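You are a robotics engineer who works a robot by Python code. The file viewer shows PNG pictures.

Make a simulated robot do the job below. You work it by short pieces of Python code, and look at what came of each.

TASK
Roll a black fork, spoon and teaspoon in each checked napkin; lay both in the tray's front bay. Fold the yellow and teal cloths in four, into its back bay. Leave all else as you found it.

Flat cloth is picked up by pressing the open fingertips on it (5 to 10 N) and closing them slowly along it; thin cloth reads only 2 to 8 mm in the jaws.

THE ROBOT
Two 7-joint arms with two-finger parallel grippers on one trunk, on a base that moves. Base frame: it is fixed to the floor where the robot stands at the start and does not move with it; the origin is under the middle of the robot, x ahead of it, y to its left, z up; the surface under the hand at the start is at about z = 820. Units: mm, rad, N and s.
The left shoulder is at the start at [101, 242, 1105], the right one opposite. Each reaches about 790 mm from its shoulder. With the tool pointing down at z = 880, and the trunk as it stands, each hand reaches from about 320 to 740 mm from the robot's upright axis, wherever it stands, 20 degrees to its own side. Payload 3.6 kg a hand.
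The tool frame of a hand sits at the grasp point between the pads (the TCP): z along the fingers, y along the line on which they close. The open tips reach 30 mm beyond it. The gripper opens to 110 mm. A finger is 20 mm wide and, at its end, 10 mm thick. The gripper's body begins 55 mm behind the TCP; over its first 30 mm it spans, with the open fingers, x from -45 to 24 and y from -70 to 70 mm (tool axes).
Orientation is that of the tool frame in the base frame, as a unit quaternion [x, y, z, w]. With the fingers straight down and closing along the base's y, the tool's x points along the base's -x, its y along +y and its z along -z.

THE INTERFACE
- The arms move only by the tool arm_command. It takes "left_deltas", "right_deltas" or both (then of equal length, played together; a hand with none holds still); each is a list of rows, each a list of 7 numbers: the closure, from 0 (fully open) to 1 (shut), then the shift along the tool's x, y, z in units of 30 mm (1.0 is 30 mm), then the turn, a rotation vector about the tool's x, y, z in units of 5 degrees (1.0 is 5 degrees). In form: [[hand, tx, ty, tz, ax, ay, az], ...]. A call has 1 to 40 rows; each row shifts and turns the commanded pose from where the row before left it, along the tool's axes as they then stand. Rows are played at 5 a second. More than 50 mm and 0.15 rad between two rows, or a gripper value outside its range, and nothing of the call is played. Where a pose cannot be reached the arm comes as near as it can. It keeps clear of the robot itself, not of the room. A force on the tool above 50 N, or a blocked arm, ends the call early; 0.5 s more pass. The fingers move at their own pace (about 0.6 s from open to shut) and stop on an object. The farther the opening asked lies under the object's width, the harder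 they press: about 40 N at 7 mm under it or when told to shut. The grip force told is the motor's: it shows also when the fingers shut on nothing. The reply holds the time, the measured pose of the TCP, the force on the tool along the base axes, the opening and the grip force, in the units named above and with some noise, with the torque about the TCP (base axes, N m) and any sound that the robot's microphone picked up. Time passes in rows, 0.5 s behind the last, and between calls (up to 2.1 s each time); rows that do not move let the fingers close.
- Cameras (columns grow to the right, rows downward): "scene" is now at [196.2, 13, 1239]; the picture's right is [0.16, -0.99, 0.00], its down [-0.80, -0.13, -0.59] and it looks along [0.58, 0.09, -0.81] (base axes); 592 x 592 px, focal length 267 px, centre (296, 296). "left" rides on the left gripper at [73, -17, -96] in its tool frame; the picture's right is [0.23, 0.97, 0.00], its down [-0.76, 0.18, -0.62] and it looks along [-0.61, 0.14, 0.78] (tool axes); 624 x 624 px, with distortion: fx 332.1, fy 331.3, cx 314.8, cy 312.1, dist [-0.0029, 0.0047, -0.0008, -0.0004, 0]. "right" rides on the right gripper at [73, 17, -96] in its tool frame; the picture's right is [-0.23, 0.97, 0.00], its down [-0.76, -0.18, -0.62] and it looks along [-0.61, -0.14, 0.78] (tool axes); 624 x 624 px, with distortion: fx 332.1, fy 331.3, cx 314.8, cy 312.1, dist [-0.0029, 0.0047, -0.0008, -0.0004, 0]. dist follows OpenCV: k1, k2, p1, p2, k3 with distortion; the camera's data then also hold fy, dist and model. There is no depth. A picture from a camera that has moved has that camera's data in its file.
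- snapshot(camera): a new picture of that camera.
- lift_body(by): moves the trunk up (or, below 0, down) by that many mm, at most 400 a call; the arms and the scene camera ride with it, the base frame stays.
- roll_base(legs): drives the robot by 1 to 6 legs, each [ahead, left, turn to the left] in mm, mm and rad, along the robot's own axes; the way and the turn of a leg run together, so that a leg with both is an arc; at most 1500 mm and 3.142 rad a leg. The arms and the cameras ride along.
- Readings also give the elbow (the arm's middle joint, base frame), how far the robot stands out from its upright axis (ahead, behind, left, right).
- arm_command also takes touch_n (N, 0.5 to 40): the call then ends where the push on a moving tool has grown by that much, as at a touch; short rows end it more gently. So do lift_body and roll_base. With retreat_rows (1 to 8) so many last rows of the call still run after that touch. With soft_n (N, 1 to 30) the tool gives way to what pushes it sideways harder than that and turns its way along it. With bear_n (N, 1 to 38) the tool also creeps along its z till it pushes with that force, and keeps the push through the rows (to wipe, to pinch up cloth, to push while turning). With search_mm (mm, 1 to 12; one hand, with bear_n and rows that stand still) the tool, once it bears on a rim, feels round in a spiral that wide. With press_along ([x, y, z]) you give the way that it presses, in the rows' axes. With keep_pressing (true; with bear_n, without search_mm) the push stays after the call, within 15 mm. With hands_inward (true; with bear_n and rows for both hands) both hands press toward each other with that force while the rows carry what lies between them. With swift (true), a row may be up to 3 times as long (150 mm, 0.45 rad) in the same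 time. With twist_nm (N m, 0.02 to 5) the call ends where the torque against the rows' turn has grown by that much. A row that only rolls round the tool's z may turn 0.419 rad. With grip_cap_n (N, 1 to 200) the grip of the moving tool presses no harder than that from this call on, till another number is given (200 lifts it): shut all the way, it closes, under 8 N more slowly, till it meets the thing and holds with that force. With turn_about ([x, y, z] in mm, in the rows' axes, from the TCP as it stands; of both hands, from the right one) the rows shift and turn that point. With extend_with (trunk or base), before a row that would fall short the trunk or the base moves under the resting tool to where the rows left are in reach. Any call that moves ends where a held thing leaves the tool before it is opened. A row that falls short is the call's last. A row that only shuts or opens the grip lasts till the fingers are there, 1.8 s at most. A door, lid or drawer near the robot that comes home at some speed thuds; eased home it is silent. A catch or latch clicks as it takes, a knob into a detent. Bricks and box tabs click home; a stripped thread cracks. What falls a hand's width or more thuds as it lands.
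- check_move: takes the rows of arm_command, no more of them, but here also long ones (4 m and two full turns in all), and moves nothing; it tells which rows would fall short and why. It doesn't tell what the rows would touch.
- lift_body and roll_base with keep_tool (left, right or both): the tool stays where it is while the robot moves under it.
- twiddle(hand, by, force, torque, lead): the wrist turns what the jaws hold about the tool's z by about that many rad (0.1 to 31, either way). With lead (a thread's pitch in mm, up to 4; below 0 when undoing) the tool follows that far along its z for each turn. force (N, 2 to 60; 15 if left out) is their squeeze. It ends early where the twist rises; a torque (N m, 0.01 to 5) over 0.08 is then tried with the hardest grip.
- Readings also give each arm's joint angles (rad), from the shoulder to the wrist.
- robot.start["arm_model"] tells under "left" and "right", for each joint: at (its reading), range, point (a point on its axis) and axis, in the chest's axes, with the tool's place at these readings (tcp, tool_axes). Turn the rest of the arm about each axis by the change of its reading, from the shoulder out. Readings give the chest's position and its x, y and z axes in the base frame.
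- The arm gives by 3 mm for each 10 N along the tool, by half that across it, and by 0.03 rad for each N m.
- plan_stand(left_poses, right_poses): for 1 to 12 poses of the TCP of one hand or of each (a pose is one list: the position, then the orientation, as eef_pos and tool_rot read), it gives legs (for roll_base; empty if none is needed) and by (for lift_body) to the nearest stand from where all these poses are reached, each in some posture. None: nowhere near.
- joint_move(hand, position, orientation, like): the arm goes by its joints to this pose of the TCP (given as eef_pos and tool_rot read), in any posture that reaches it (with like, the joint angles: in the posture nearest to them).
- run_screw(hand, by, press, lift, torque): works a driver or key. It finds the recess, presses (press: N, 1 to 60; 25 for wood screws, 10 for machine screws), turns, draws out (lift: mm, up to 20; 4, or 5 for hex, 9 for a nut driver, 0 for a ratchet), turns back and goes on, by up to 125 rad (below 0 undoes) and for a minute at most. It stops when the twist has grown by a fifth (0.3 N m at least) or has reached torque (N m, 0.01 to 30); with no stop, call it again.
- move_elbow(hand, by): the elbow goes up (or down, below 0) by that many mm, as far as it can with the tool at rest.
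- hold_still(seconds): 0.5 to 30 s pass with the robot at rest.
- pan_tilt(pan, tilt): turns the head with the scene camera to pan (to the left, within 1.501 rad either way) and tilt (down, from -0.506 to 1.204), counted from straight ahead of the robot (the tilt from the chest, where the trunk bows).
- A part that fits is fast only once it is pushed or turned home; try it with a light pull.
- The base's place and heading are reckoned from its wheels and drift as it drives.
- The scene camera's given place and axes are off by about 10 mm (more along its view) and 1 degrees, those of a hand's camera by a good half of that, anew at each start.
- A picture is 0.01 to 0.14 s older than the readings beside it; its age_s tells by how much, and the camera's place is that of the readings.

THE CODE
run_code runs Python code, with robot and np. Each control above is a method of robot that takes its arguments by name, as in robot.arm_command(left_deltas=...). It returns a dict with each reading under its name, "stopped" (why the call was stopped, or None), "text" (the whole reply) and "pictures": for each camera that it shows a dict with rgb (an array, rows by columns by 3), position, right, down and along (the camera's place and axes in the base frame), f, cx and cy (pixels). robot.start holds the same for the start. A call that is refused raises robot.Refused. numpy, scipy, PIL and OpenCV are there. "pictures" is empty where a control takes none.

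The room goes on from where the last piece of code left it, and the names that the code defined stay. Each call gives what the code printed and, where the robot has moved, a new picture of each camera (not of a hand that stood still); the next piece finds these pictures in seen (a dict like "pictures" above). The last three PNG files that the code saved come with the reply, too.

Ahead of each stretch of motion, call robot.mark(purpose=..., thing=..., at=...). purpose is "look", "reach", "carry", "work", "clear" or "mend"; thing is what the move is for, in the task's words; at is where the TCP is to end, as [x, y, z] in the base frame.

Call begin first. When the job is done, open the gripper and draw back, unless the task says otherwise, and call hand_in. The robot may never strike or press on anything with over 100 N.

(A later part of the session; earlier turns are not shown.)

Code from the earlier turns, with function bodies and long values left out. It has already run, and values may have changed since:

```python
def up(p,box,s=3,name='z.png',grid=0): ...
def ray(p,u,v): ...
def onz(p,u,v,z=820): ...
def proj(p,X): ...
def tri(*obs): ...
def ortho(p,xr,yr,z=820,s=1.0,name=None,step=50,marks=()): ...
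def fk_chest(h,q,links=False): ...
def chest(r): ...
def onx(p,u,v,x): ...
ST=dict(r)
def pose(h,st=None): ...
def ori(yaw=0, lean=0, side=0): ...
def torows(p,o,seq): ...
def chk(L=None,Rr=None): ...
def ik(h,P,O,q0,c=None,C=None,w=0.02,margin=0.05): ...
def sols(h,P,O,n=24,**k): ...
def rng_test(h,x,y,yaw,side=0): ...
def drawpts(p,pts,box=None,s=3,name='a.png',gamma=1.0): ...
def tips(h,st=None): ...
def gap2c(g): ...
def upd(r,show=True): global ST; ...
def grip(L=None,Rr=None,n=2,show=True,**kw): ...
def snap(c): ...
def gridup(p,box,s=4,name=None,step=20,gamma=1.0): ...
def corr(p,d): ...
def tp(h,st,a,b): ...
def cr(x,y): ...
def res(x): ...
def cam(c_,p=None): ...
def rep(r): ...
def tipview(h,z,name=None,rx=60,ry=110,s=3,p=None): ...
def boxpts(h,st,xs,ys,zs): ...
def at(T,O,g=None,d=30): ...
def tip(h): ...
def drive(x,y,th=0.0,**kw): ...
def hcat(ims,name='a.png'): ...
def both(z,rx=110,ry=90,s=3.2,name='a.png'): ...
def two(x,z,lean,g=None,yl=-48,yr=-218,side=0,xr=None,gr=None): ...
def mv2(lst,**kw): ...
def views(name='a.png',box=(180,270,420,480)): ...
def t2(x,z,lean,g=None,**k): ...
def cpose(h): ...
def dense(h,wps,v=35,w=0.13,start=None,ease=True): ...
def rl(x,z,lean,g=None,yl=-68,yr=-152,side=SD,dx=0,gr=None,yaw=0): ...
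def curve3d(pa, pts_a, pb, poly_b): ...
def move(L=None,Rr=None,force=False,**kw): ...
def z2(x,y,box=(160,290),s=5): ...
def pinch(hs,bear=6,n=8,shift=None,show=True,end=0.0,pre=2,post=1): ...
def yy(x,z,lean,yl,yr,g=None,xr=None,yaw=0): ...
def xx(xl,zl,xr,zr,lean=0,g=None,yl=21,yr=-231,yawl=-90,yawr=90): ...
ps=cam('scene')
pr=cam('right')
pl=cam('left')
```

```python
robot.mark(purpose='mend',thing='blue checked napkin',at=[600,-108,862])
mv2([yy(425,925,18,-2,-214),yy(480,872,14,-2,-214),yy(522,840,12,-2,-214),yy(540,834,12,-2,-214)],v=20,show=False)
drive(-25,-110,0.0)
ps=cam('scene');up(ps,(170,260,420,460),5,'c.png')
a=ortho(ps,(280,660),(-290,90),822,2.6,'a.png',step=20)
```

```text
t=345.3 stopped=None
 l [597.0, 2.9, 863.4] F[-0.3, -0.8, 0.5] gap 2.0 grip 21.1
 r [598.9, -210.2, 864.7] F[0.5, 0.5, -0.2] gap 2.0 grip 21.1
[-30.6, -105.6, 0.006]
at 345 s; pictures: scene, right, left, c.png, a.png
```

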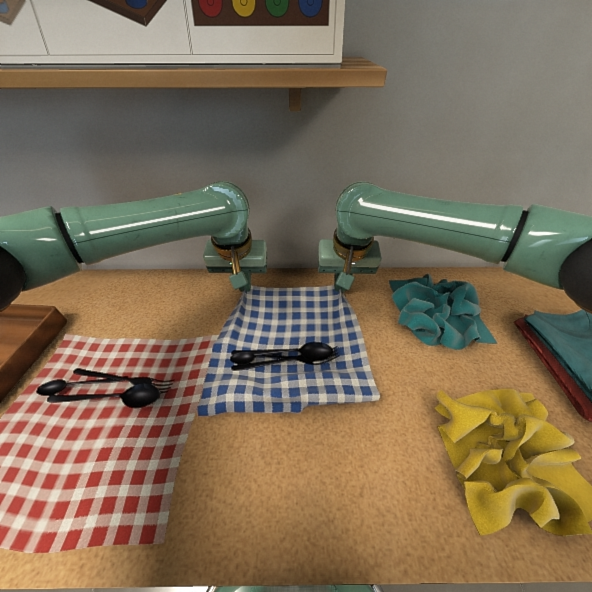

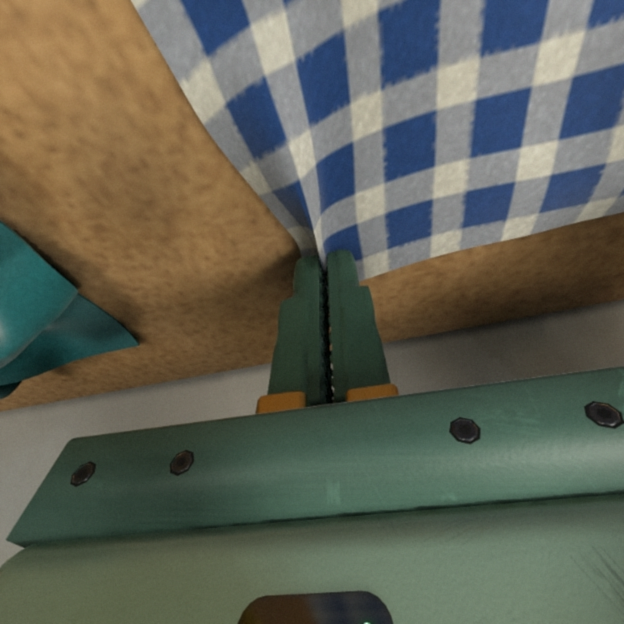

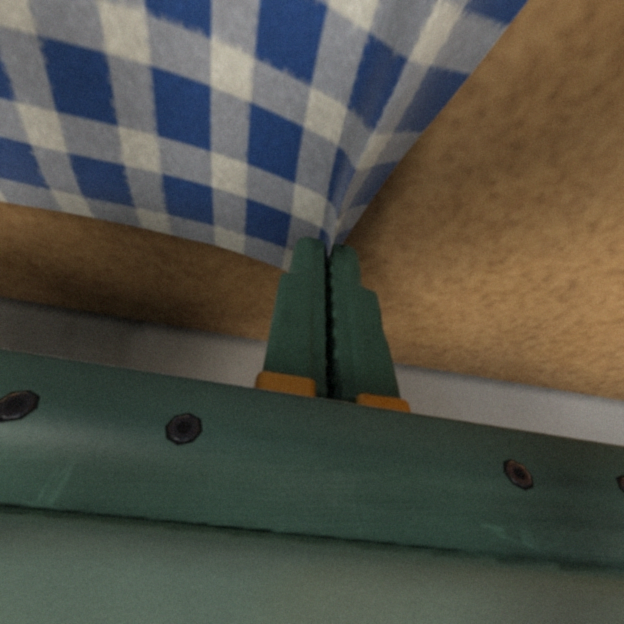

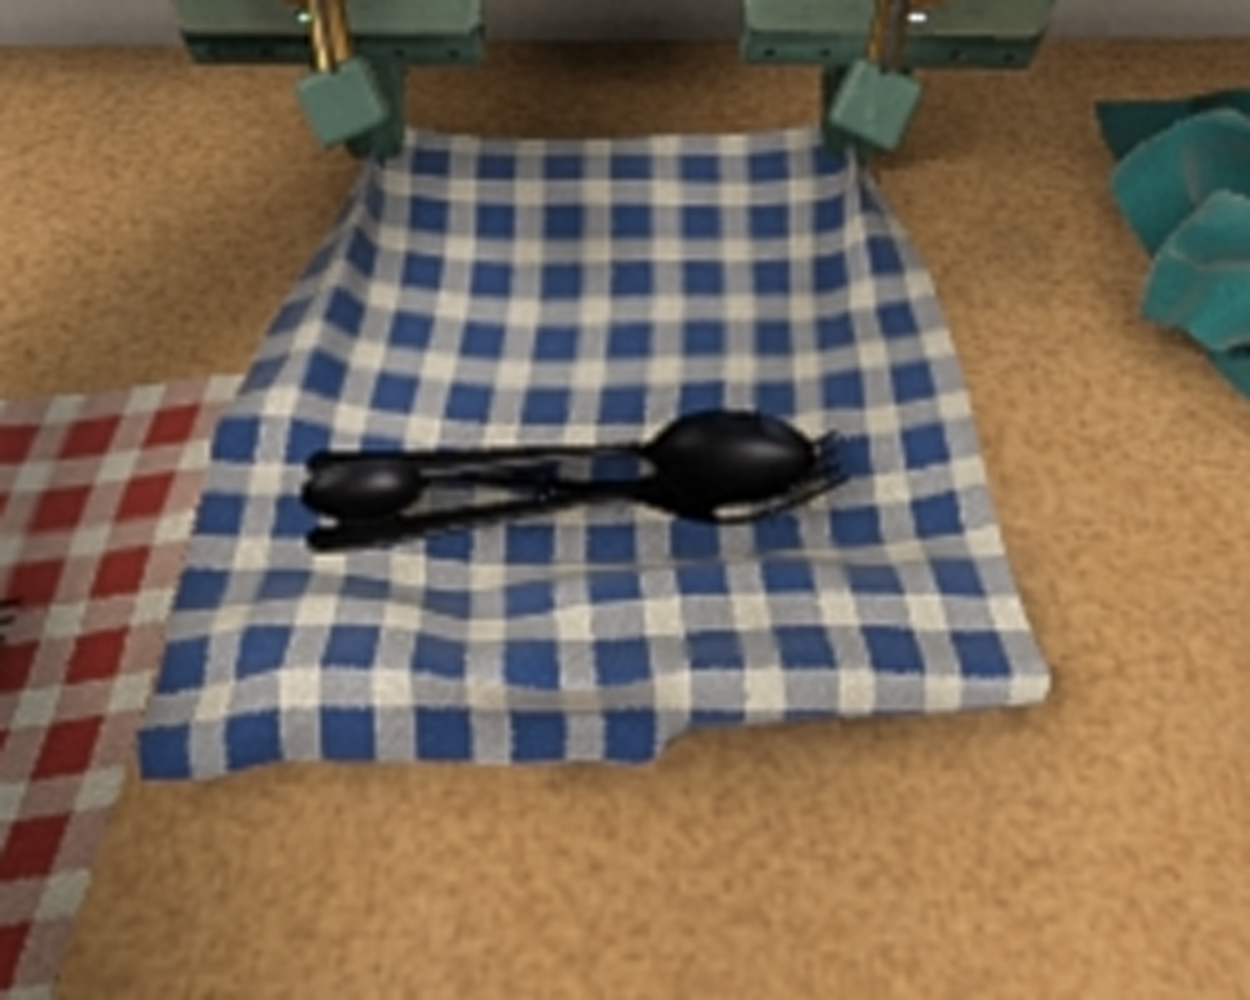

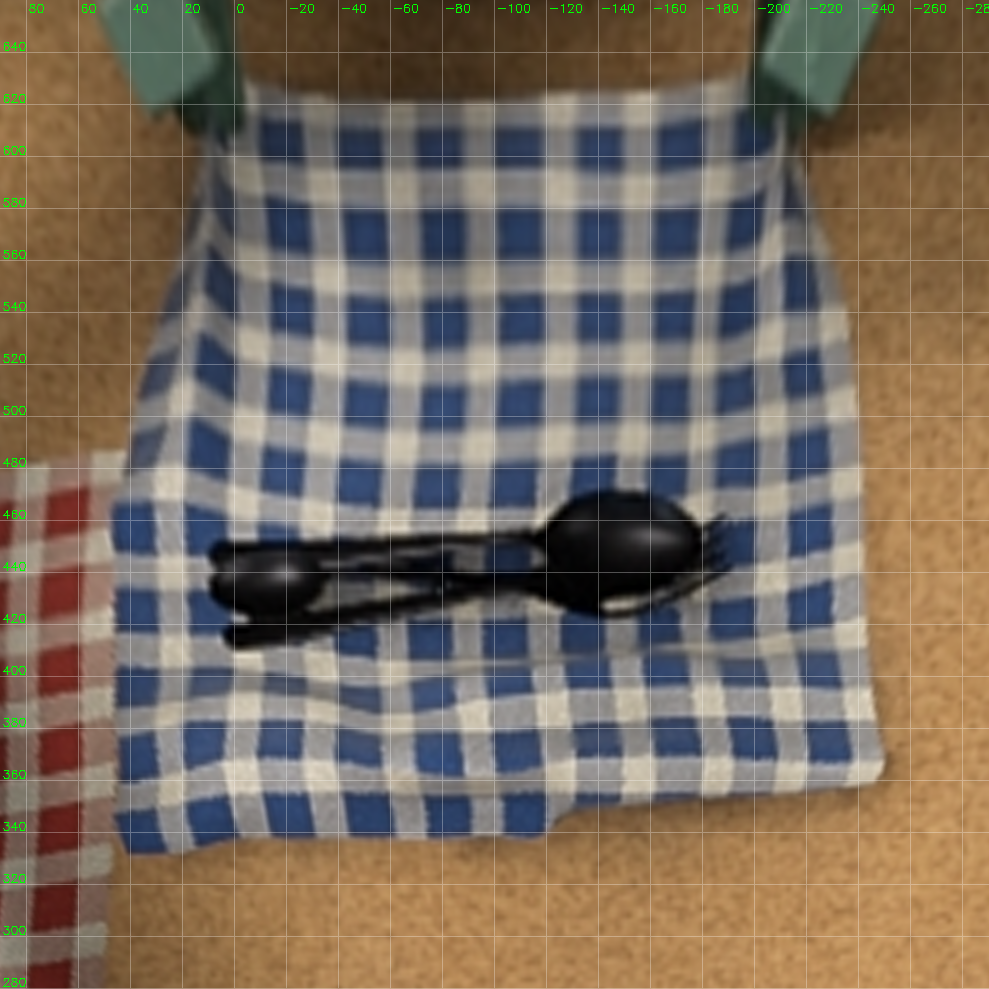

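```python
mv2([yy(618,833,16,-5,-218),yy(633,832,19,-14,-227)],v=10,hold=2)
ps=cam('scene');up(ps,(170,260,420,460),5,'c.png')
a=ortho(ps,(280,680),(-290,90),822,2.6,'a.png',step=20)
```

```text
t=346.5 stopped=None
 l [623.4, -13.8, 859.5] F[-0.5, -0.4, 0.4] gap 2.0 grip 20.5
 r [623.7, -226.6, 859.7] F[0.6, 0.5, -0.3] gap 2.0 grip 20.9
at 347 s; pictures: scene, right, left, c.png, a.png
```

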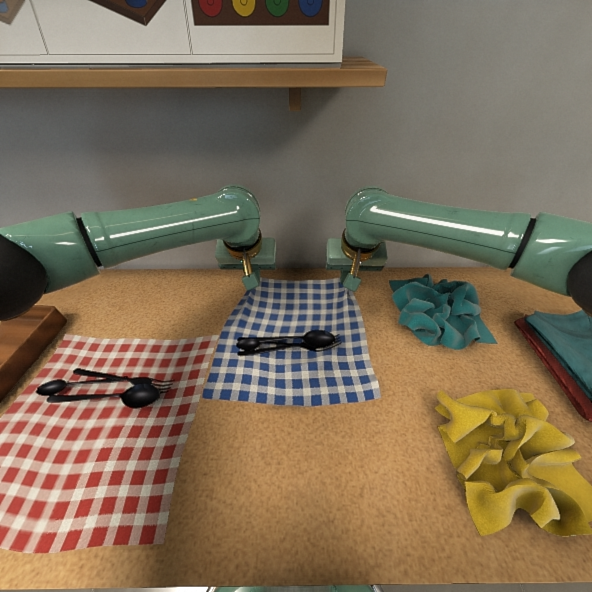

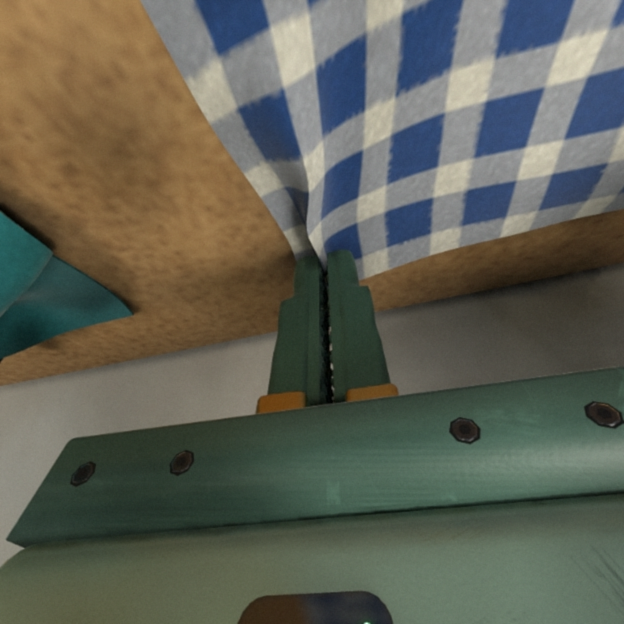

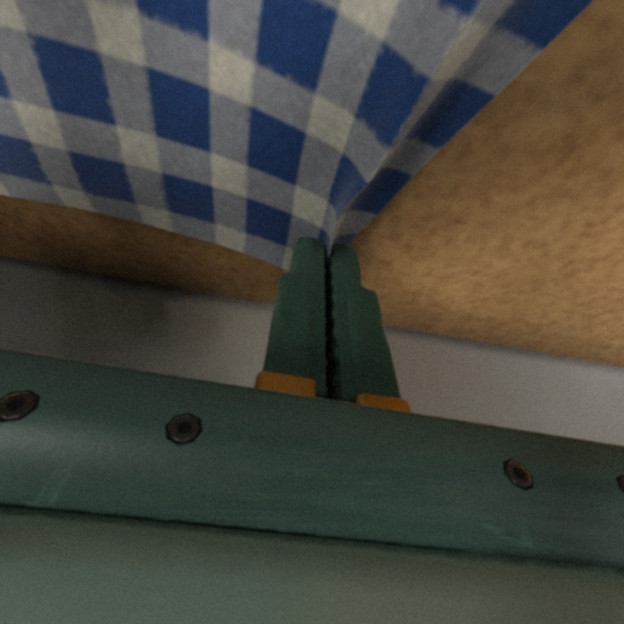

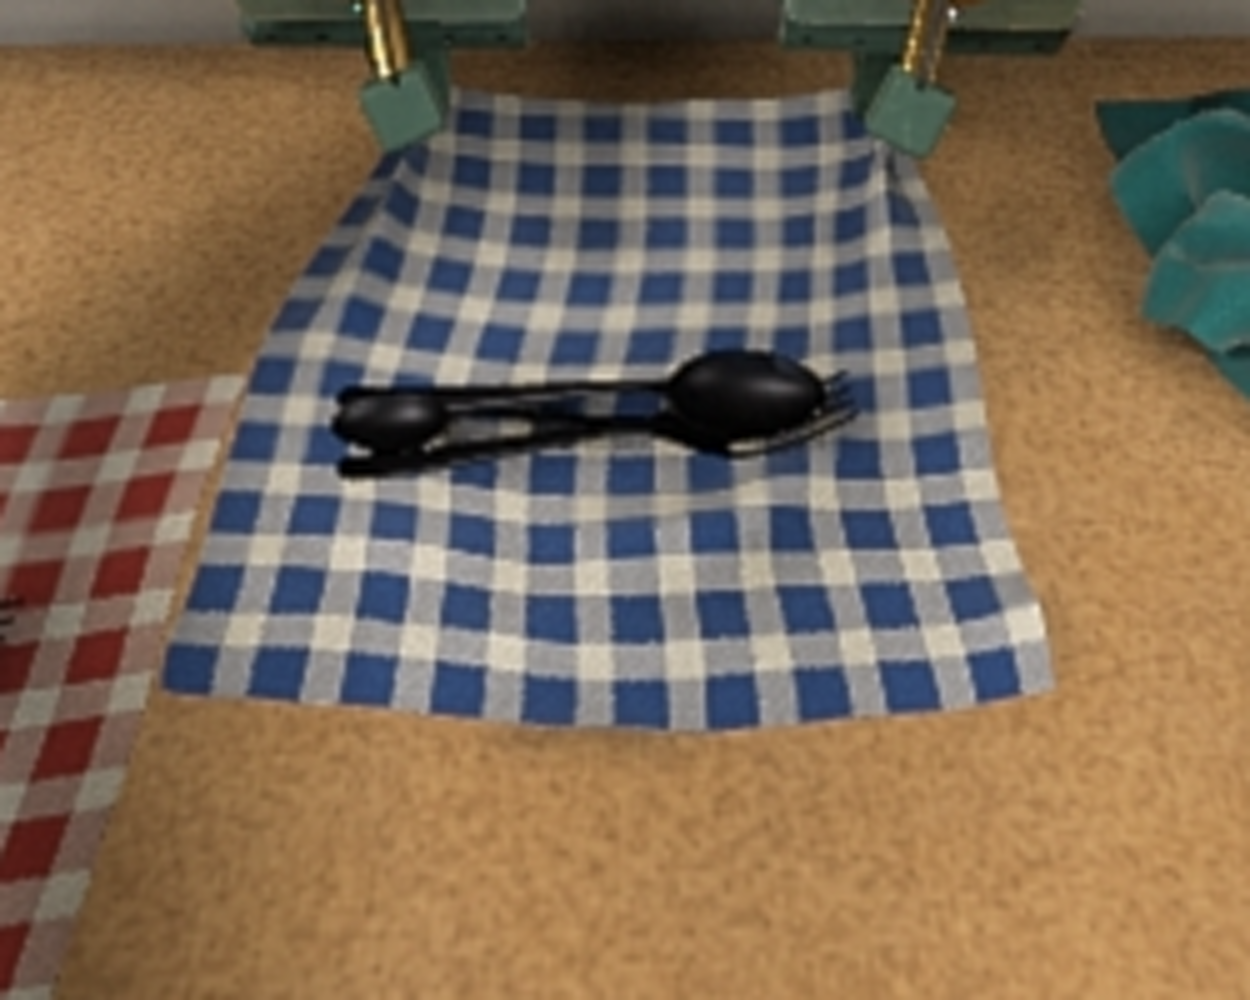

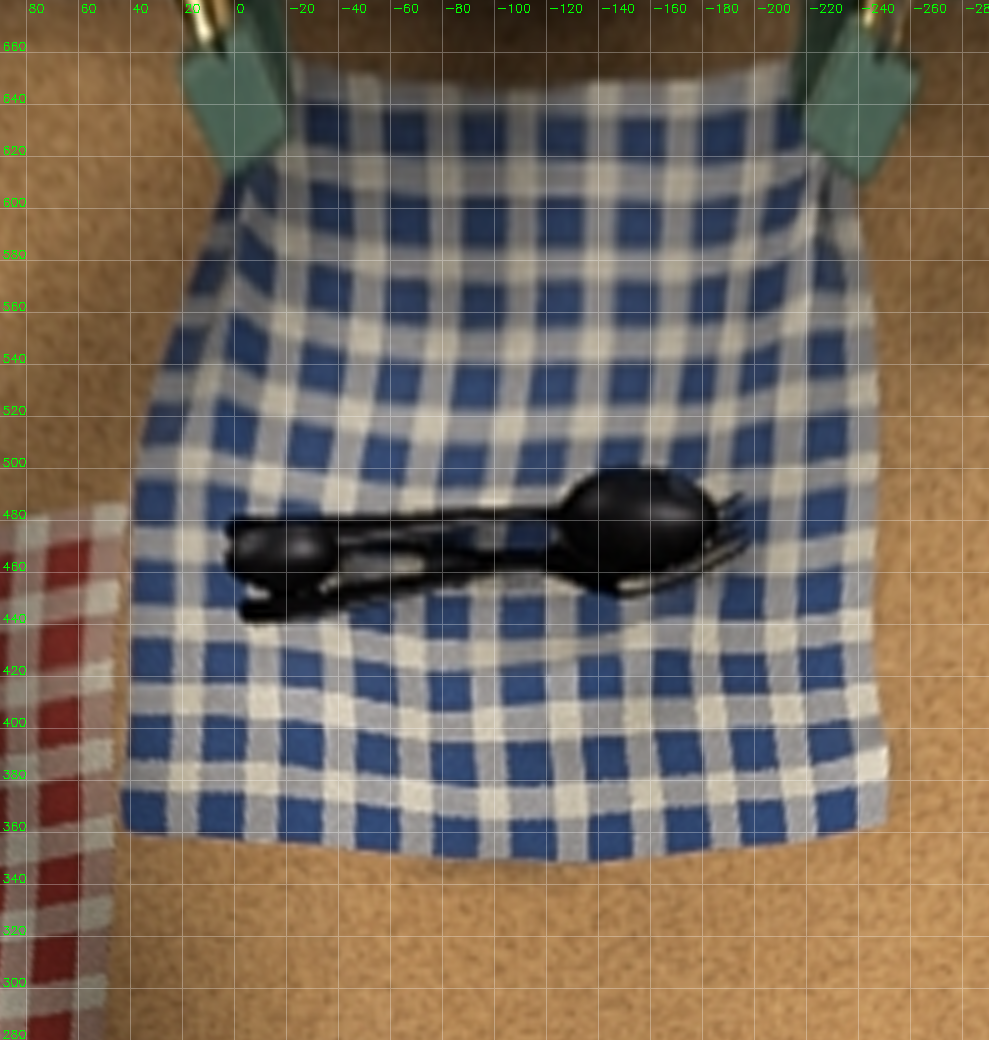

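```python
robot.mark(purpose='clear',thing='blue checked napkin',at=[600,-118,890])
mv2([yy(633,828,17,-14,-227)],v=10,show=False)
mv2([yy(633,828,17,-4,-237,30)],v=4,hold=1,show=False)
robot.mark(purpose='reach',thing='blue checked napkin',at=[368,-104,895])
mv2([yy(622,858,14,-3,-236,34),yy(500,885,6,8,-230,34),yy(368,866,0,16,-224,34)],v=34,hold=1)
ps=cam('scene');up(ps,(170,260,420,460),5,'c.png')
both(820,rx=110,ry=70,s=4,name='b.png')
```

```text
t=350.8 stopped=None
 l [367.9, 16.5, 895.1] F[0.1, 0.2, 0.6] gap 34.2 grip 0.1
 r [368.3, -223.6, 897.5] F[0.1, -0.4, -0.3] gap 33.1 grip 0.0
at 351 s; pictures: scene, right, left, c.png, b.png
```

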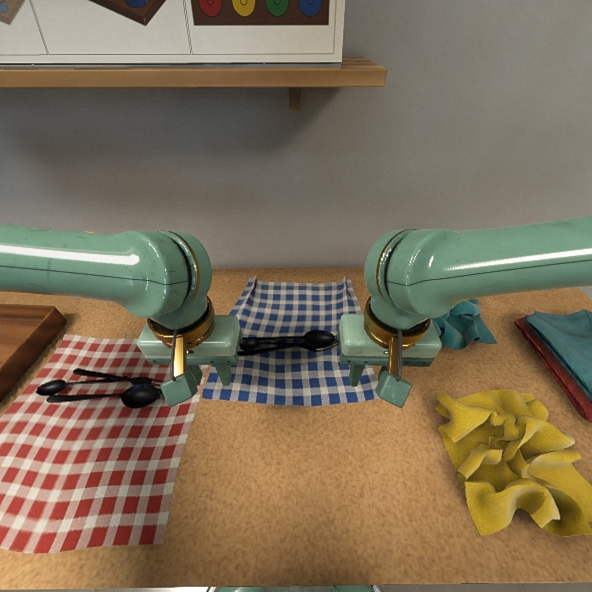

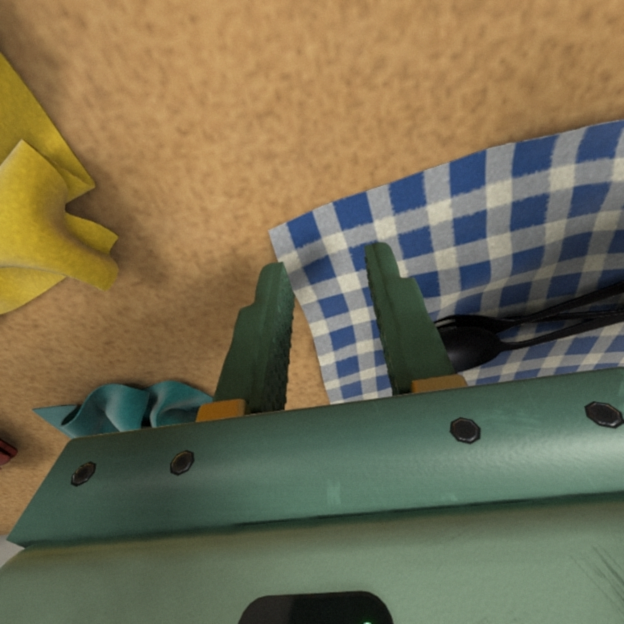

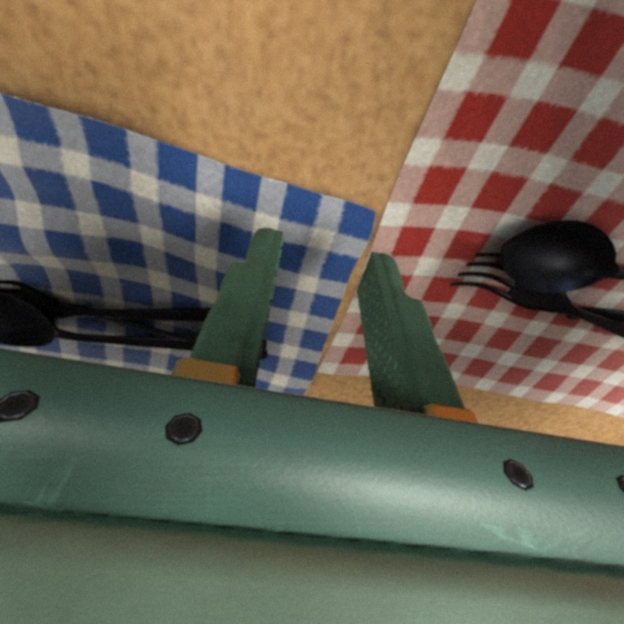

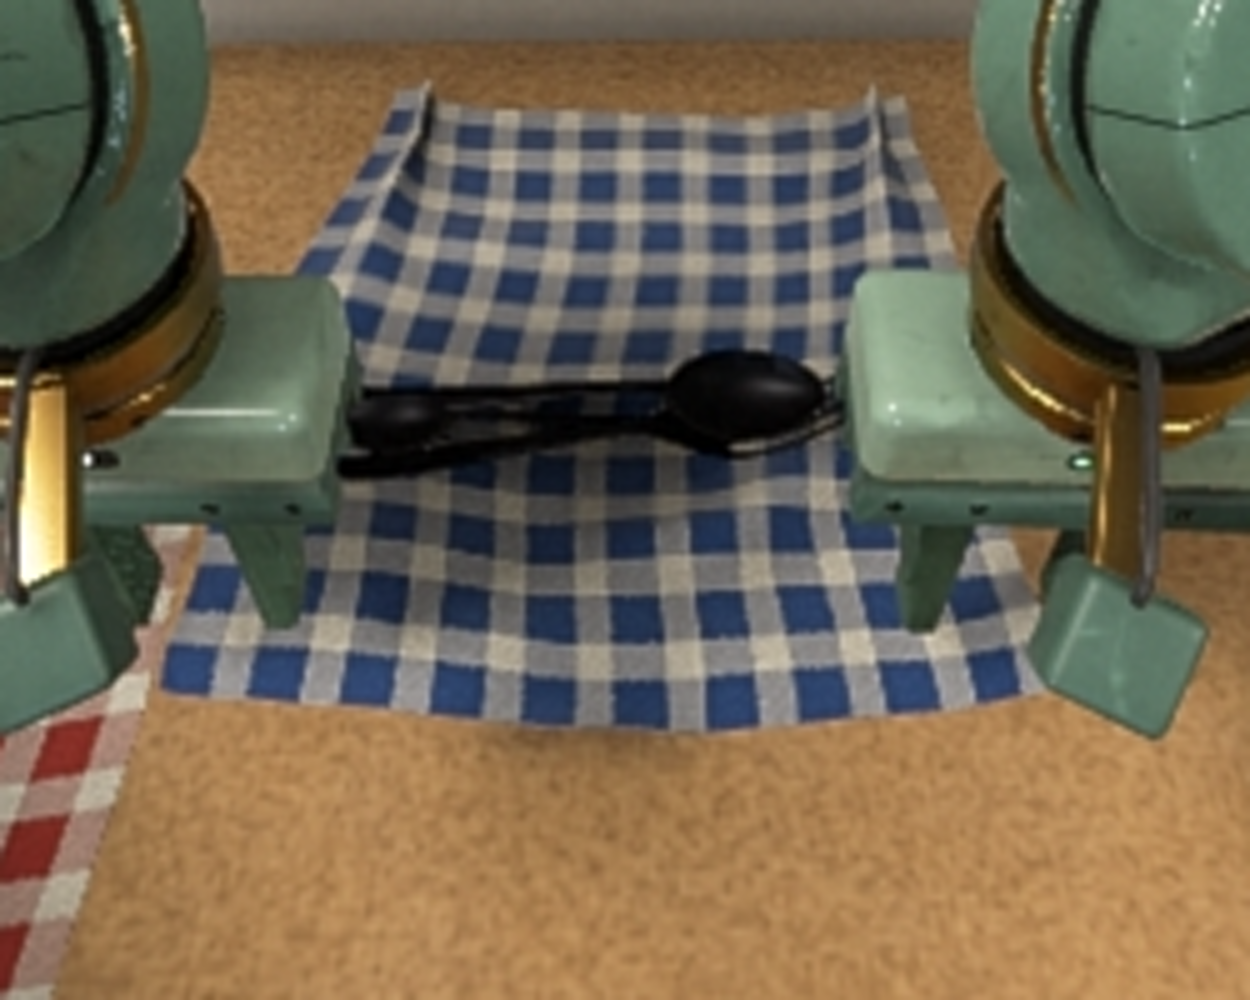

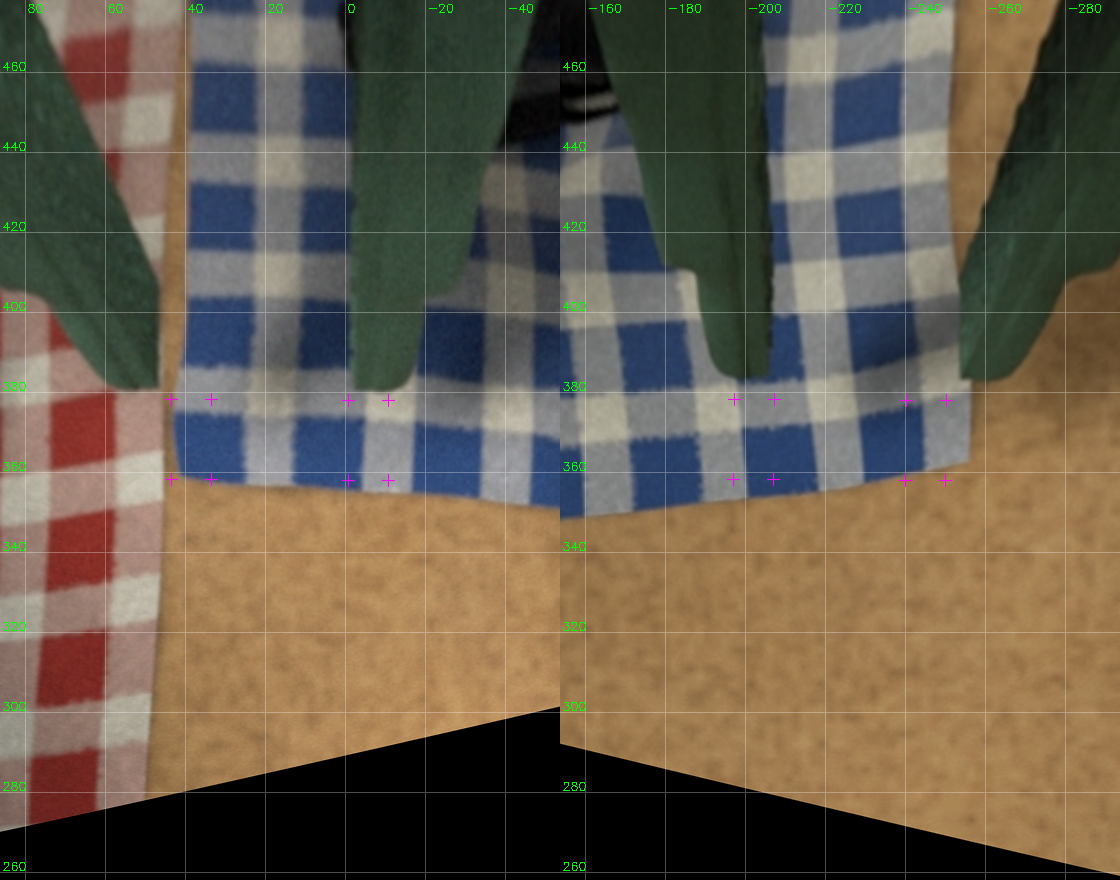

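```python
move([at([365,15,842],ori(-2,0),34),at([364.5,15,823.5],ori(-2,0),34)],[at([366,-230,842],ori(7,0),34),at([365.5,-231,823.5],ori(7,0),34)],v=16,hold=1)
robot.mark(purpose='work',thing='blue checked napkin',at=[365,-108,850])
pinch(['left','right'],7,8,{'left':[0,-12,0],'right':[-1,12,0]},pre=3,post=3)
both(821,rx=80,ry=70,s=4,name='b.png')
```

```text
t=352.0 stopped=None
 l [364.1, 15.1, 853.3] F[-0.1, 0.3, 0.8] gap 34.2 grip 0.0
 r [364.9, -230.6, 853.5] F[0.0, -0.4, -0.2] gap 33.1 grip 0.0
t=355.1 stopped=None
 l [364.3, 3.8, 849.8] F[0.5, 4.4, 7.8] gap 2.0 grip 20.6
 r [364.9, -219.4, 849.1] F[0.7, -4.1, 6.2] gap 9.6 grip 16.6
at 355 s; pictures: scene, right, left, b.png
```

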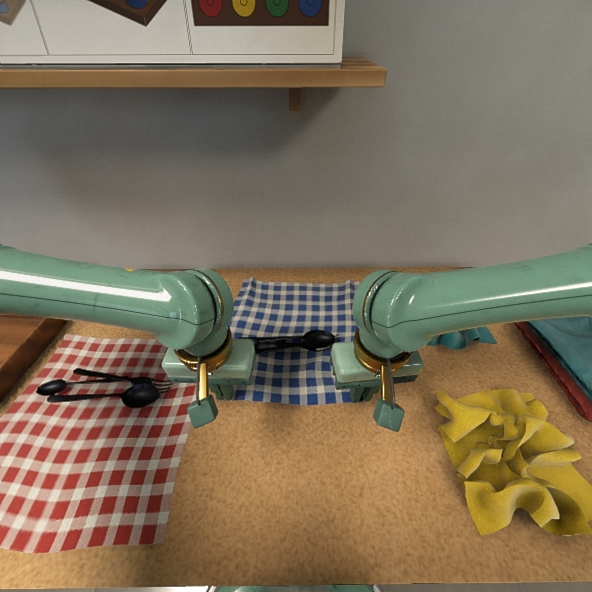

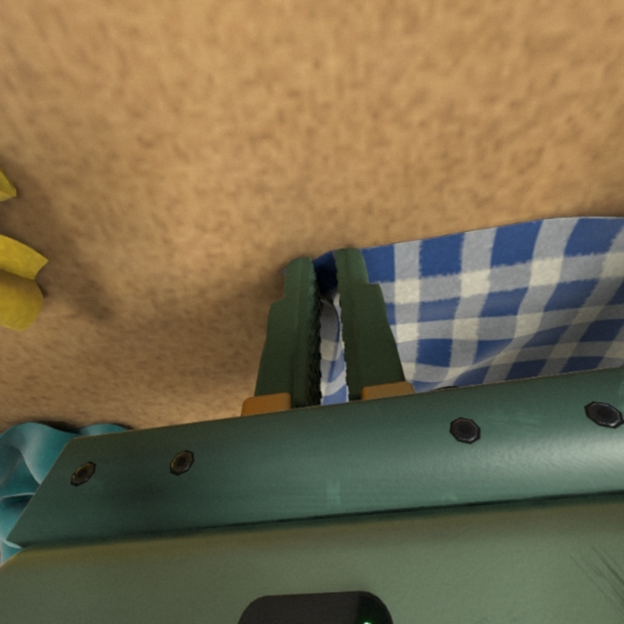

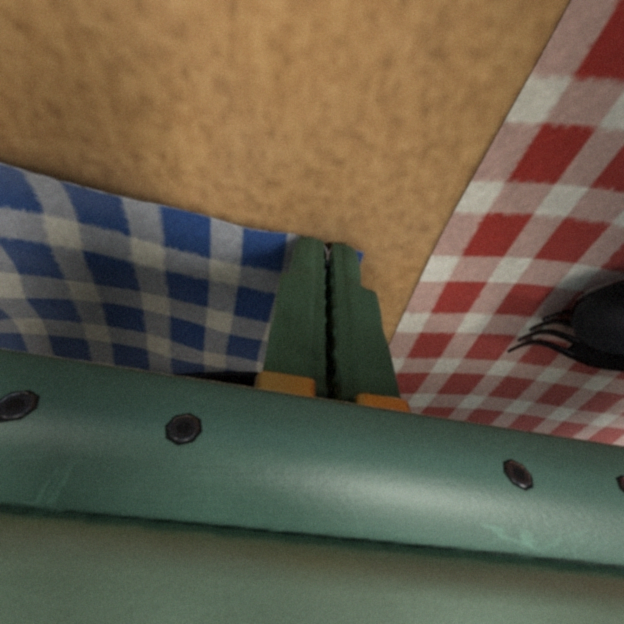

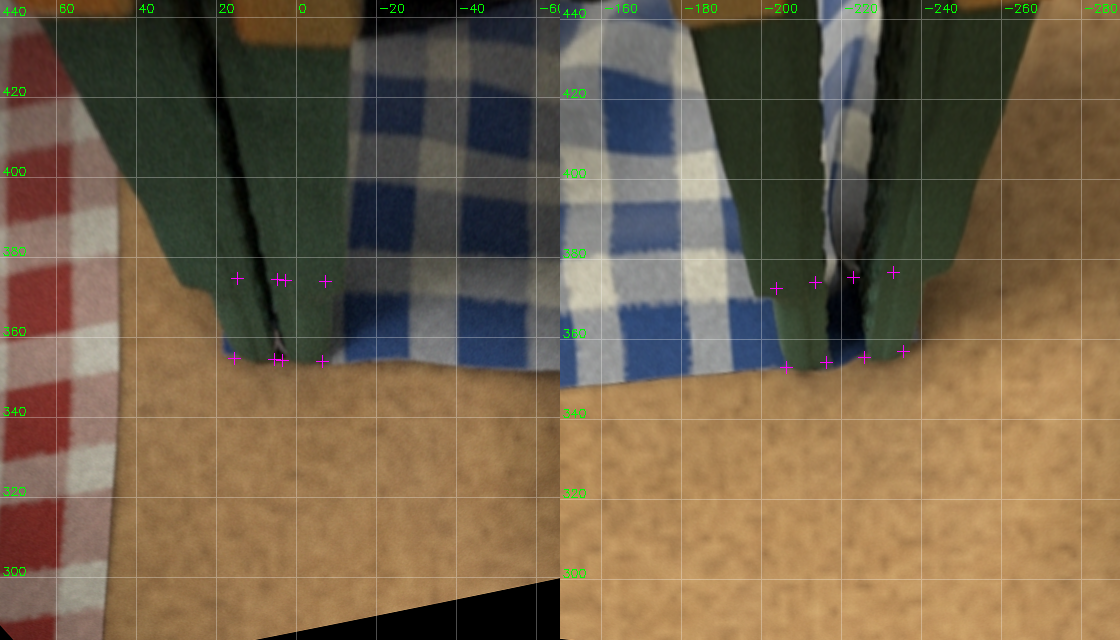

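```python
def y2(xl,zl,xr,zr,lean,yl,yr,g=None): return at([xl,yl,zl],ori(0,lean),g),at([xr,yr,zr],ori(0,lean),g)
move([at([364.5,3.5,822.5],ori(-2,0))],[at([365,-219,822],ori(7,0))],v=3,hold=3)
if 1.2<ST['right_finger_gap']<4 and 1.2<ST['left_finger_gap']<4:
    robot.mark(purpose='work',thing='blue checked napkin',at=[500,-108,866])
    mv2([y2(378,846,380,848,-2,4,-218),y2(408,872,412,876,-6,4,-218),y2(445,880,452,886,-10,4,-218),y2(478,862,490,866,-13,4,-218),y2(493,838,506,834,-15,4,-218)],v=16,hold=2)
ps=cam('scene');up(ps,(170,260,420,420),5,'c.png')
pr=cam('right');pl=cam('left');hcat([drawpts(pl,[],(0,0,500,400),1.7,None,0.7),drawpts(pr,[],(124,0,624,400),1.7,None,0.7)],'b.png')
```

```text
t=356.6 stopped=None
 l [364.4, 3.3, 852.5] F[0.0, 0.4, 0.6] gap 2.0 grip 21.1
 r [365.2, -218.5, 851.5] F[0.0, -0.3, -0.3] gap 1.7 grip 20.7
t=359.8 stopped=None
 l [500.5, 3.6, 867.1] F[0.2, 0.5, 0.9] gap 2.0 grip 20.7
 r [513.2, -218.7, 862.5] F[-0.5, -0.3, -0.3] gap 1.7 grip 20.6
at 360 s; pictures: scene, right, left, c.png, b.png
```

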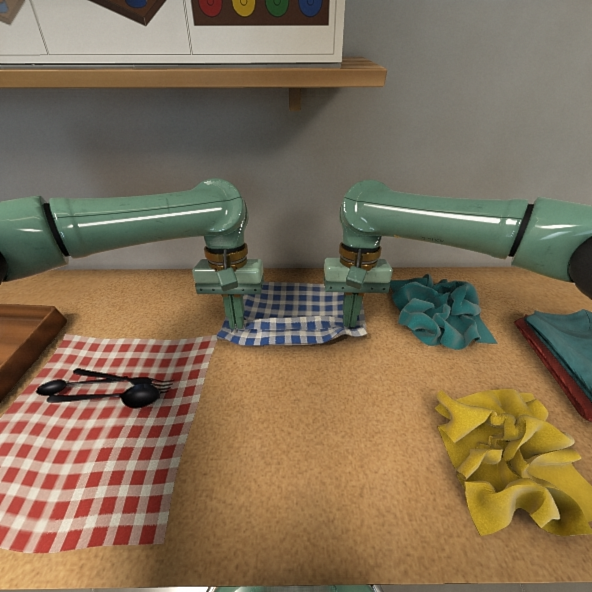

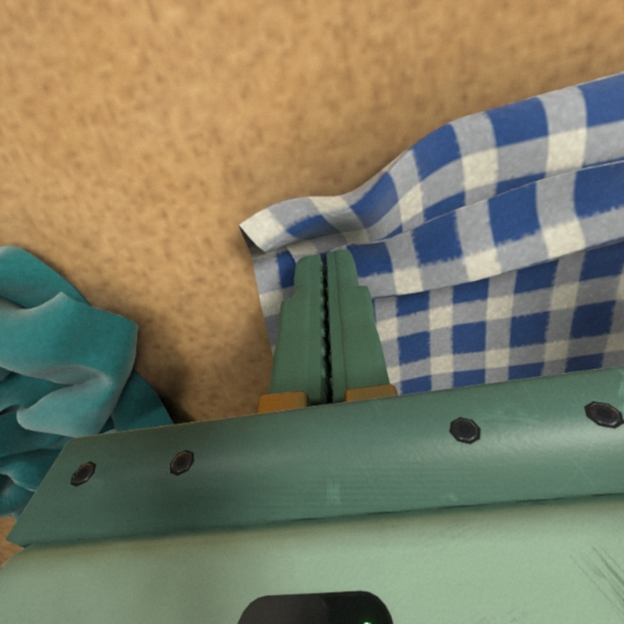

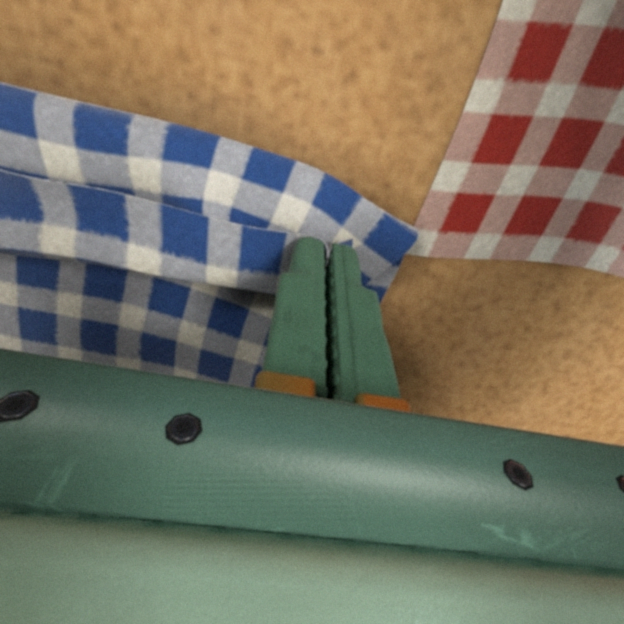

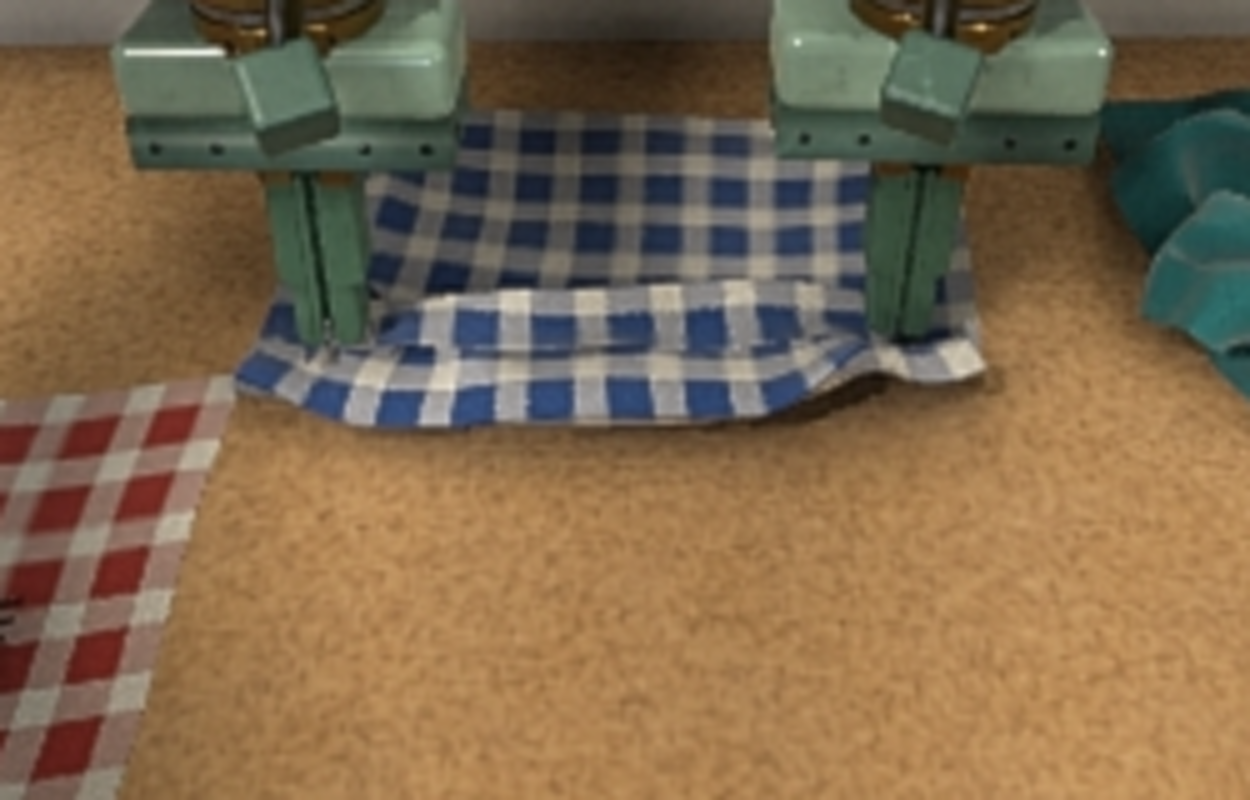

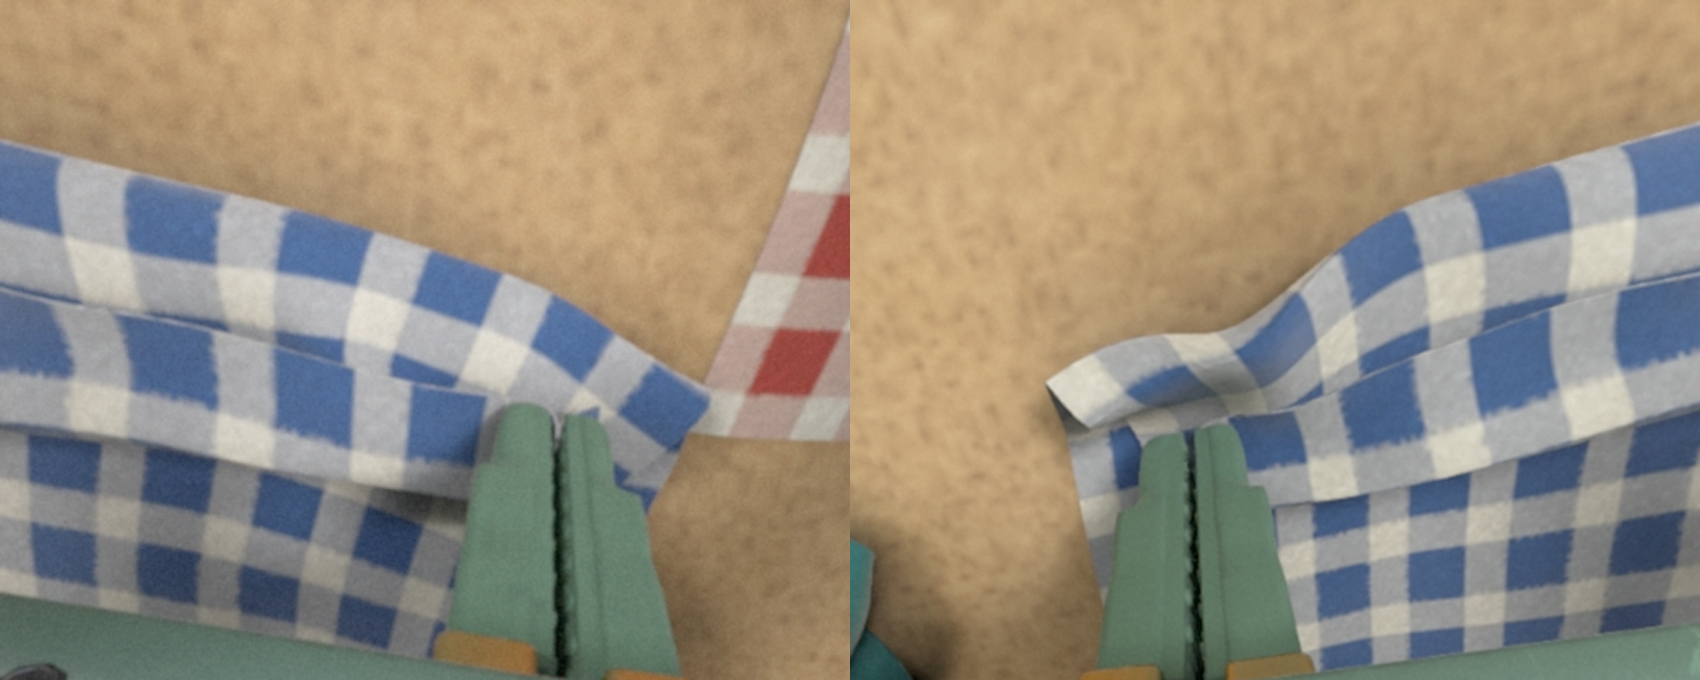

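```python
ps=cam('scene')
a=ortho(ps,(400,680),(-290,90),828,3,'a.png',step=20)
both(828,rx=90,ry=120,s=3.2,name='b.png')
```

```text
at 360 s; pictures: a.png, b.png
```

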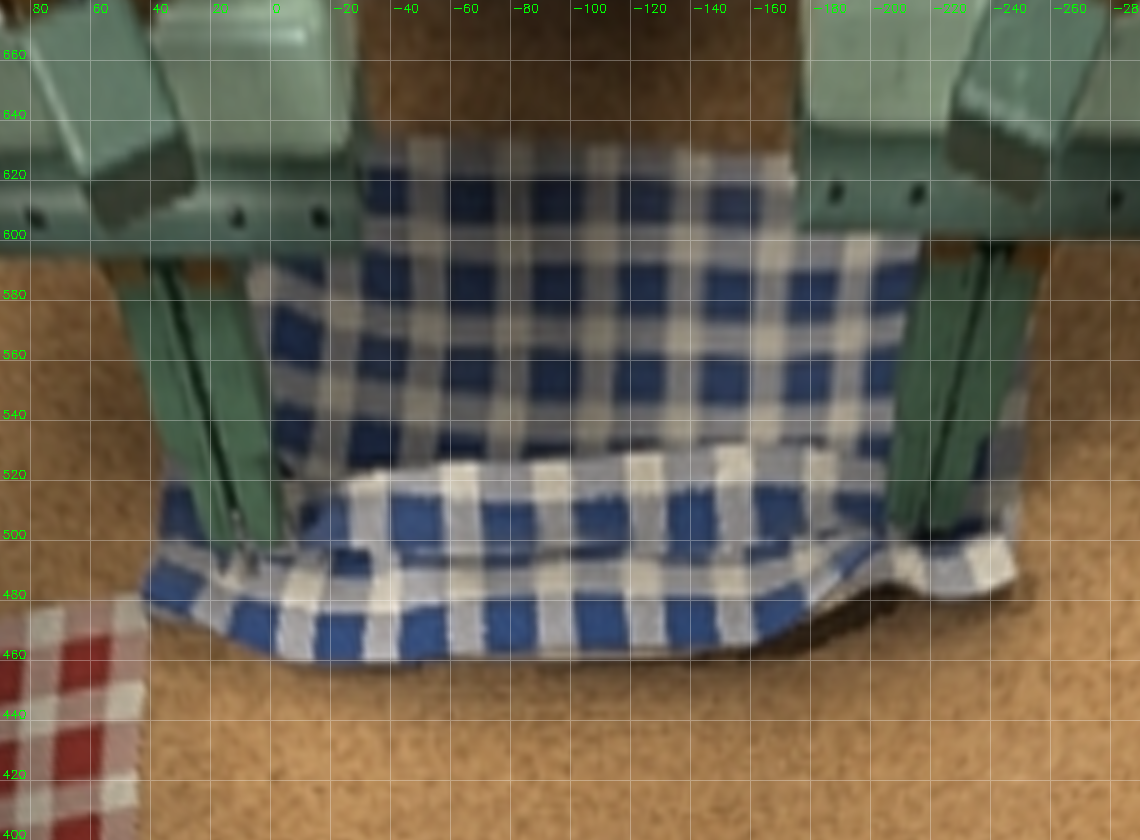

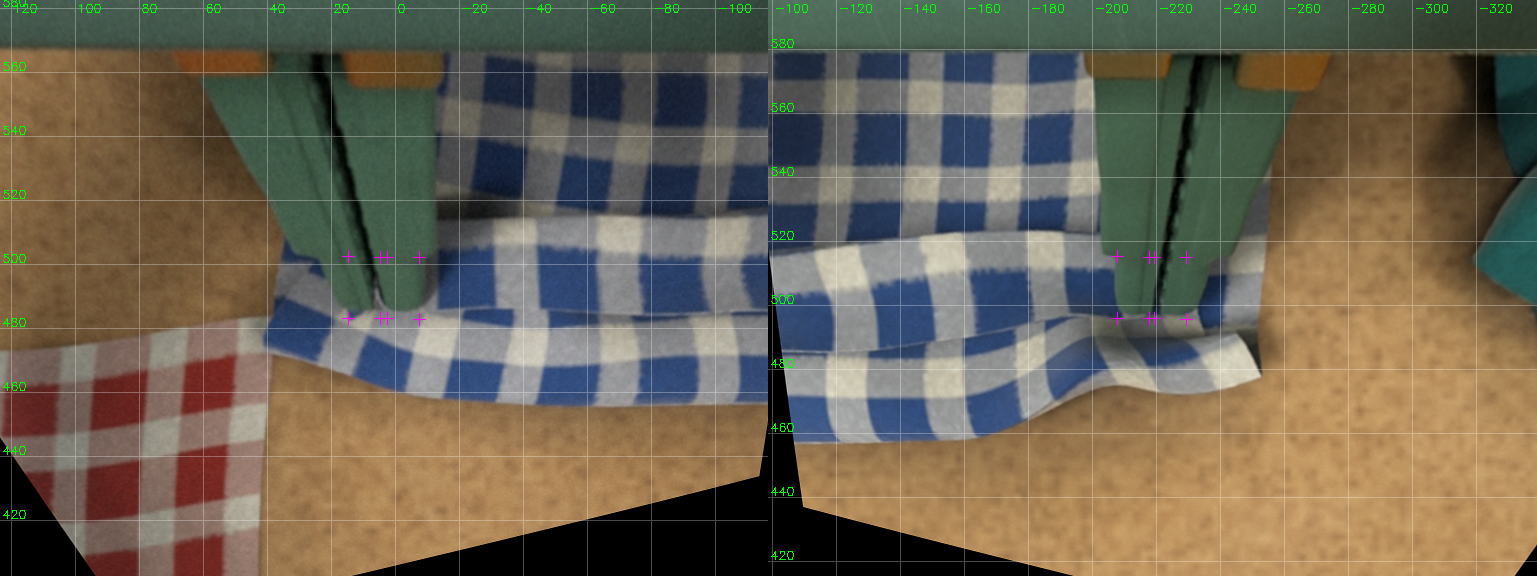

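```python
robot.mark(purpose='clear',thing='blue checked napkin',at=[540,-110,890])
mv2([y2(494,837,507,833,-15,10,-225,22)],v=4,hold=2,show=False)
robot.mark(purpose='reach',thing='blue checked napkin',at=[620,-120,888])
mv2([y2(510,858,520,856,-10,10,-226,26),y2(570,872,574,872,4,0,-229,30),y2(624,858,624,858,15,-8,-231,32)],v=24,hold=1)
ps=cam('scene');up(ps,(170,240,420,400),5,'c.png')
both(822,rx=130,ry=70,s=4,name='b.png')
```

```text
t=362.6 stopped=None
 l [616.3, -7.6, 886.9] F[-0.1, 0.5, 0.4] gap 33.1 grip 0.1
 r [616.8, -229.9, 886.7] F[0.8, -0.5, -0.4] gap 30.7 grip 0.1
at 363 s; pictures: scene, right, left, c.png, b.png
```

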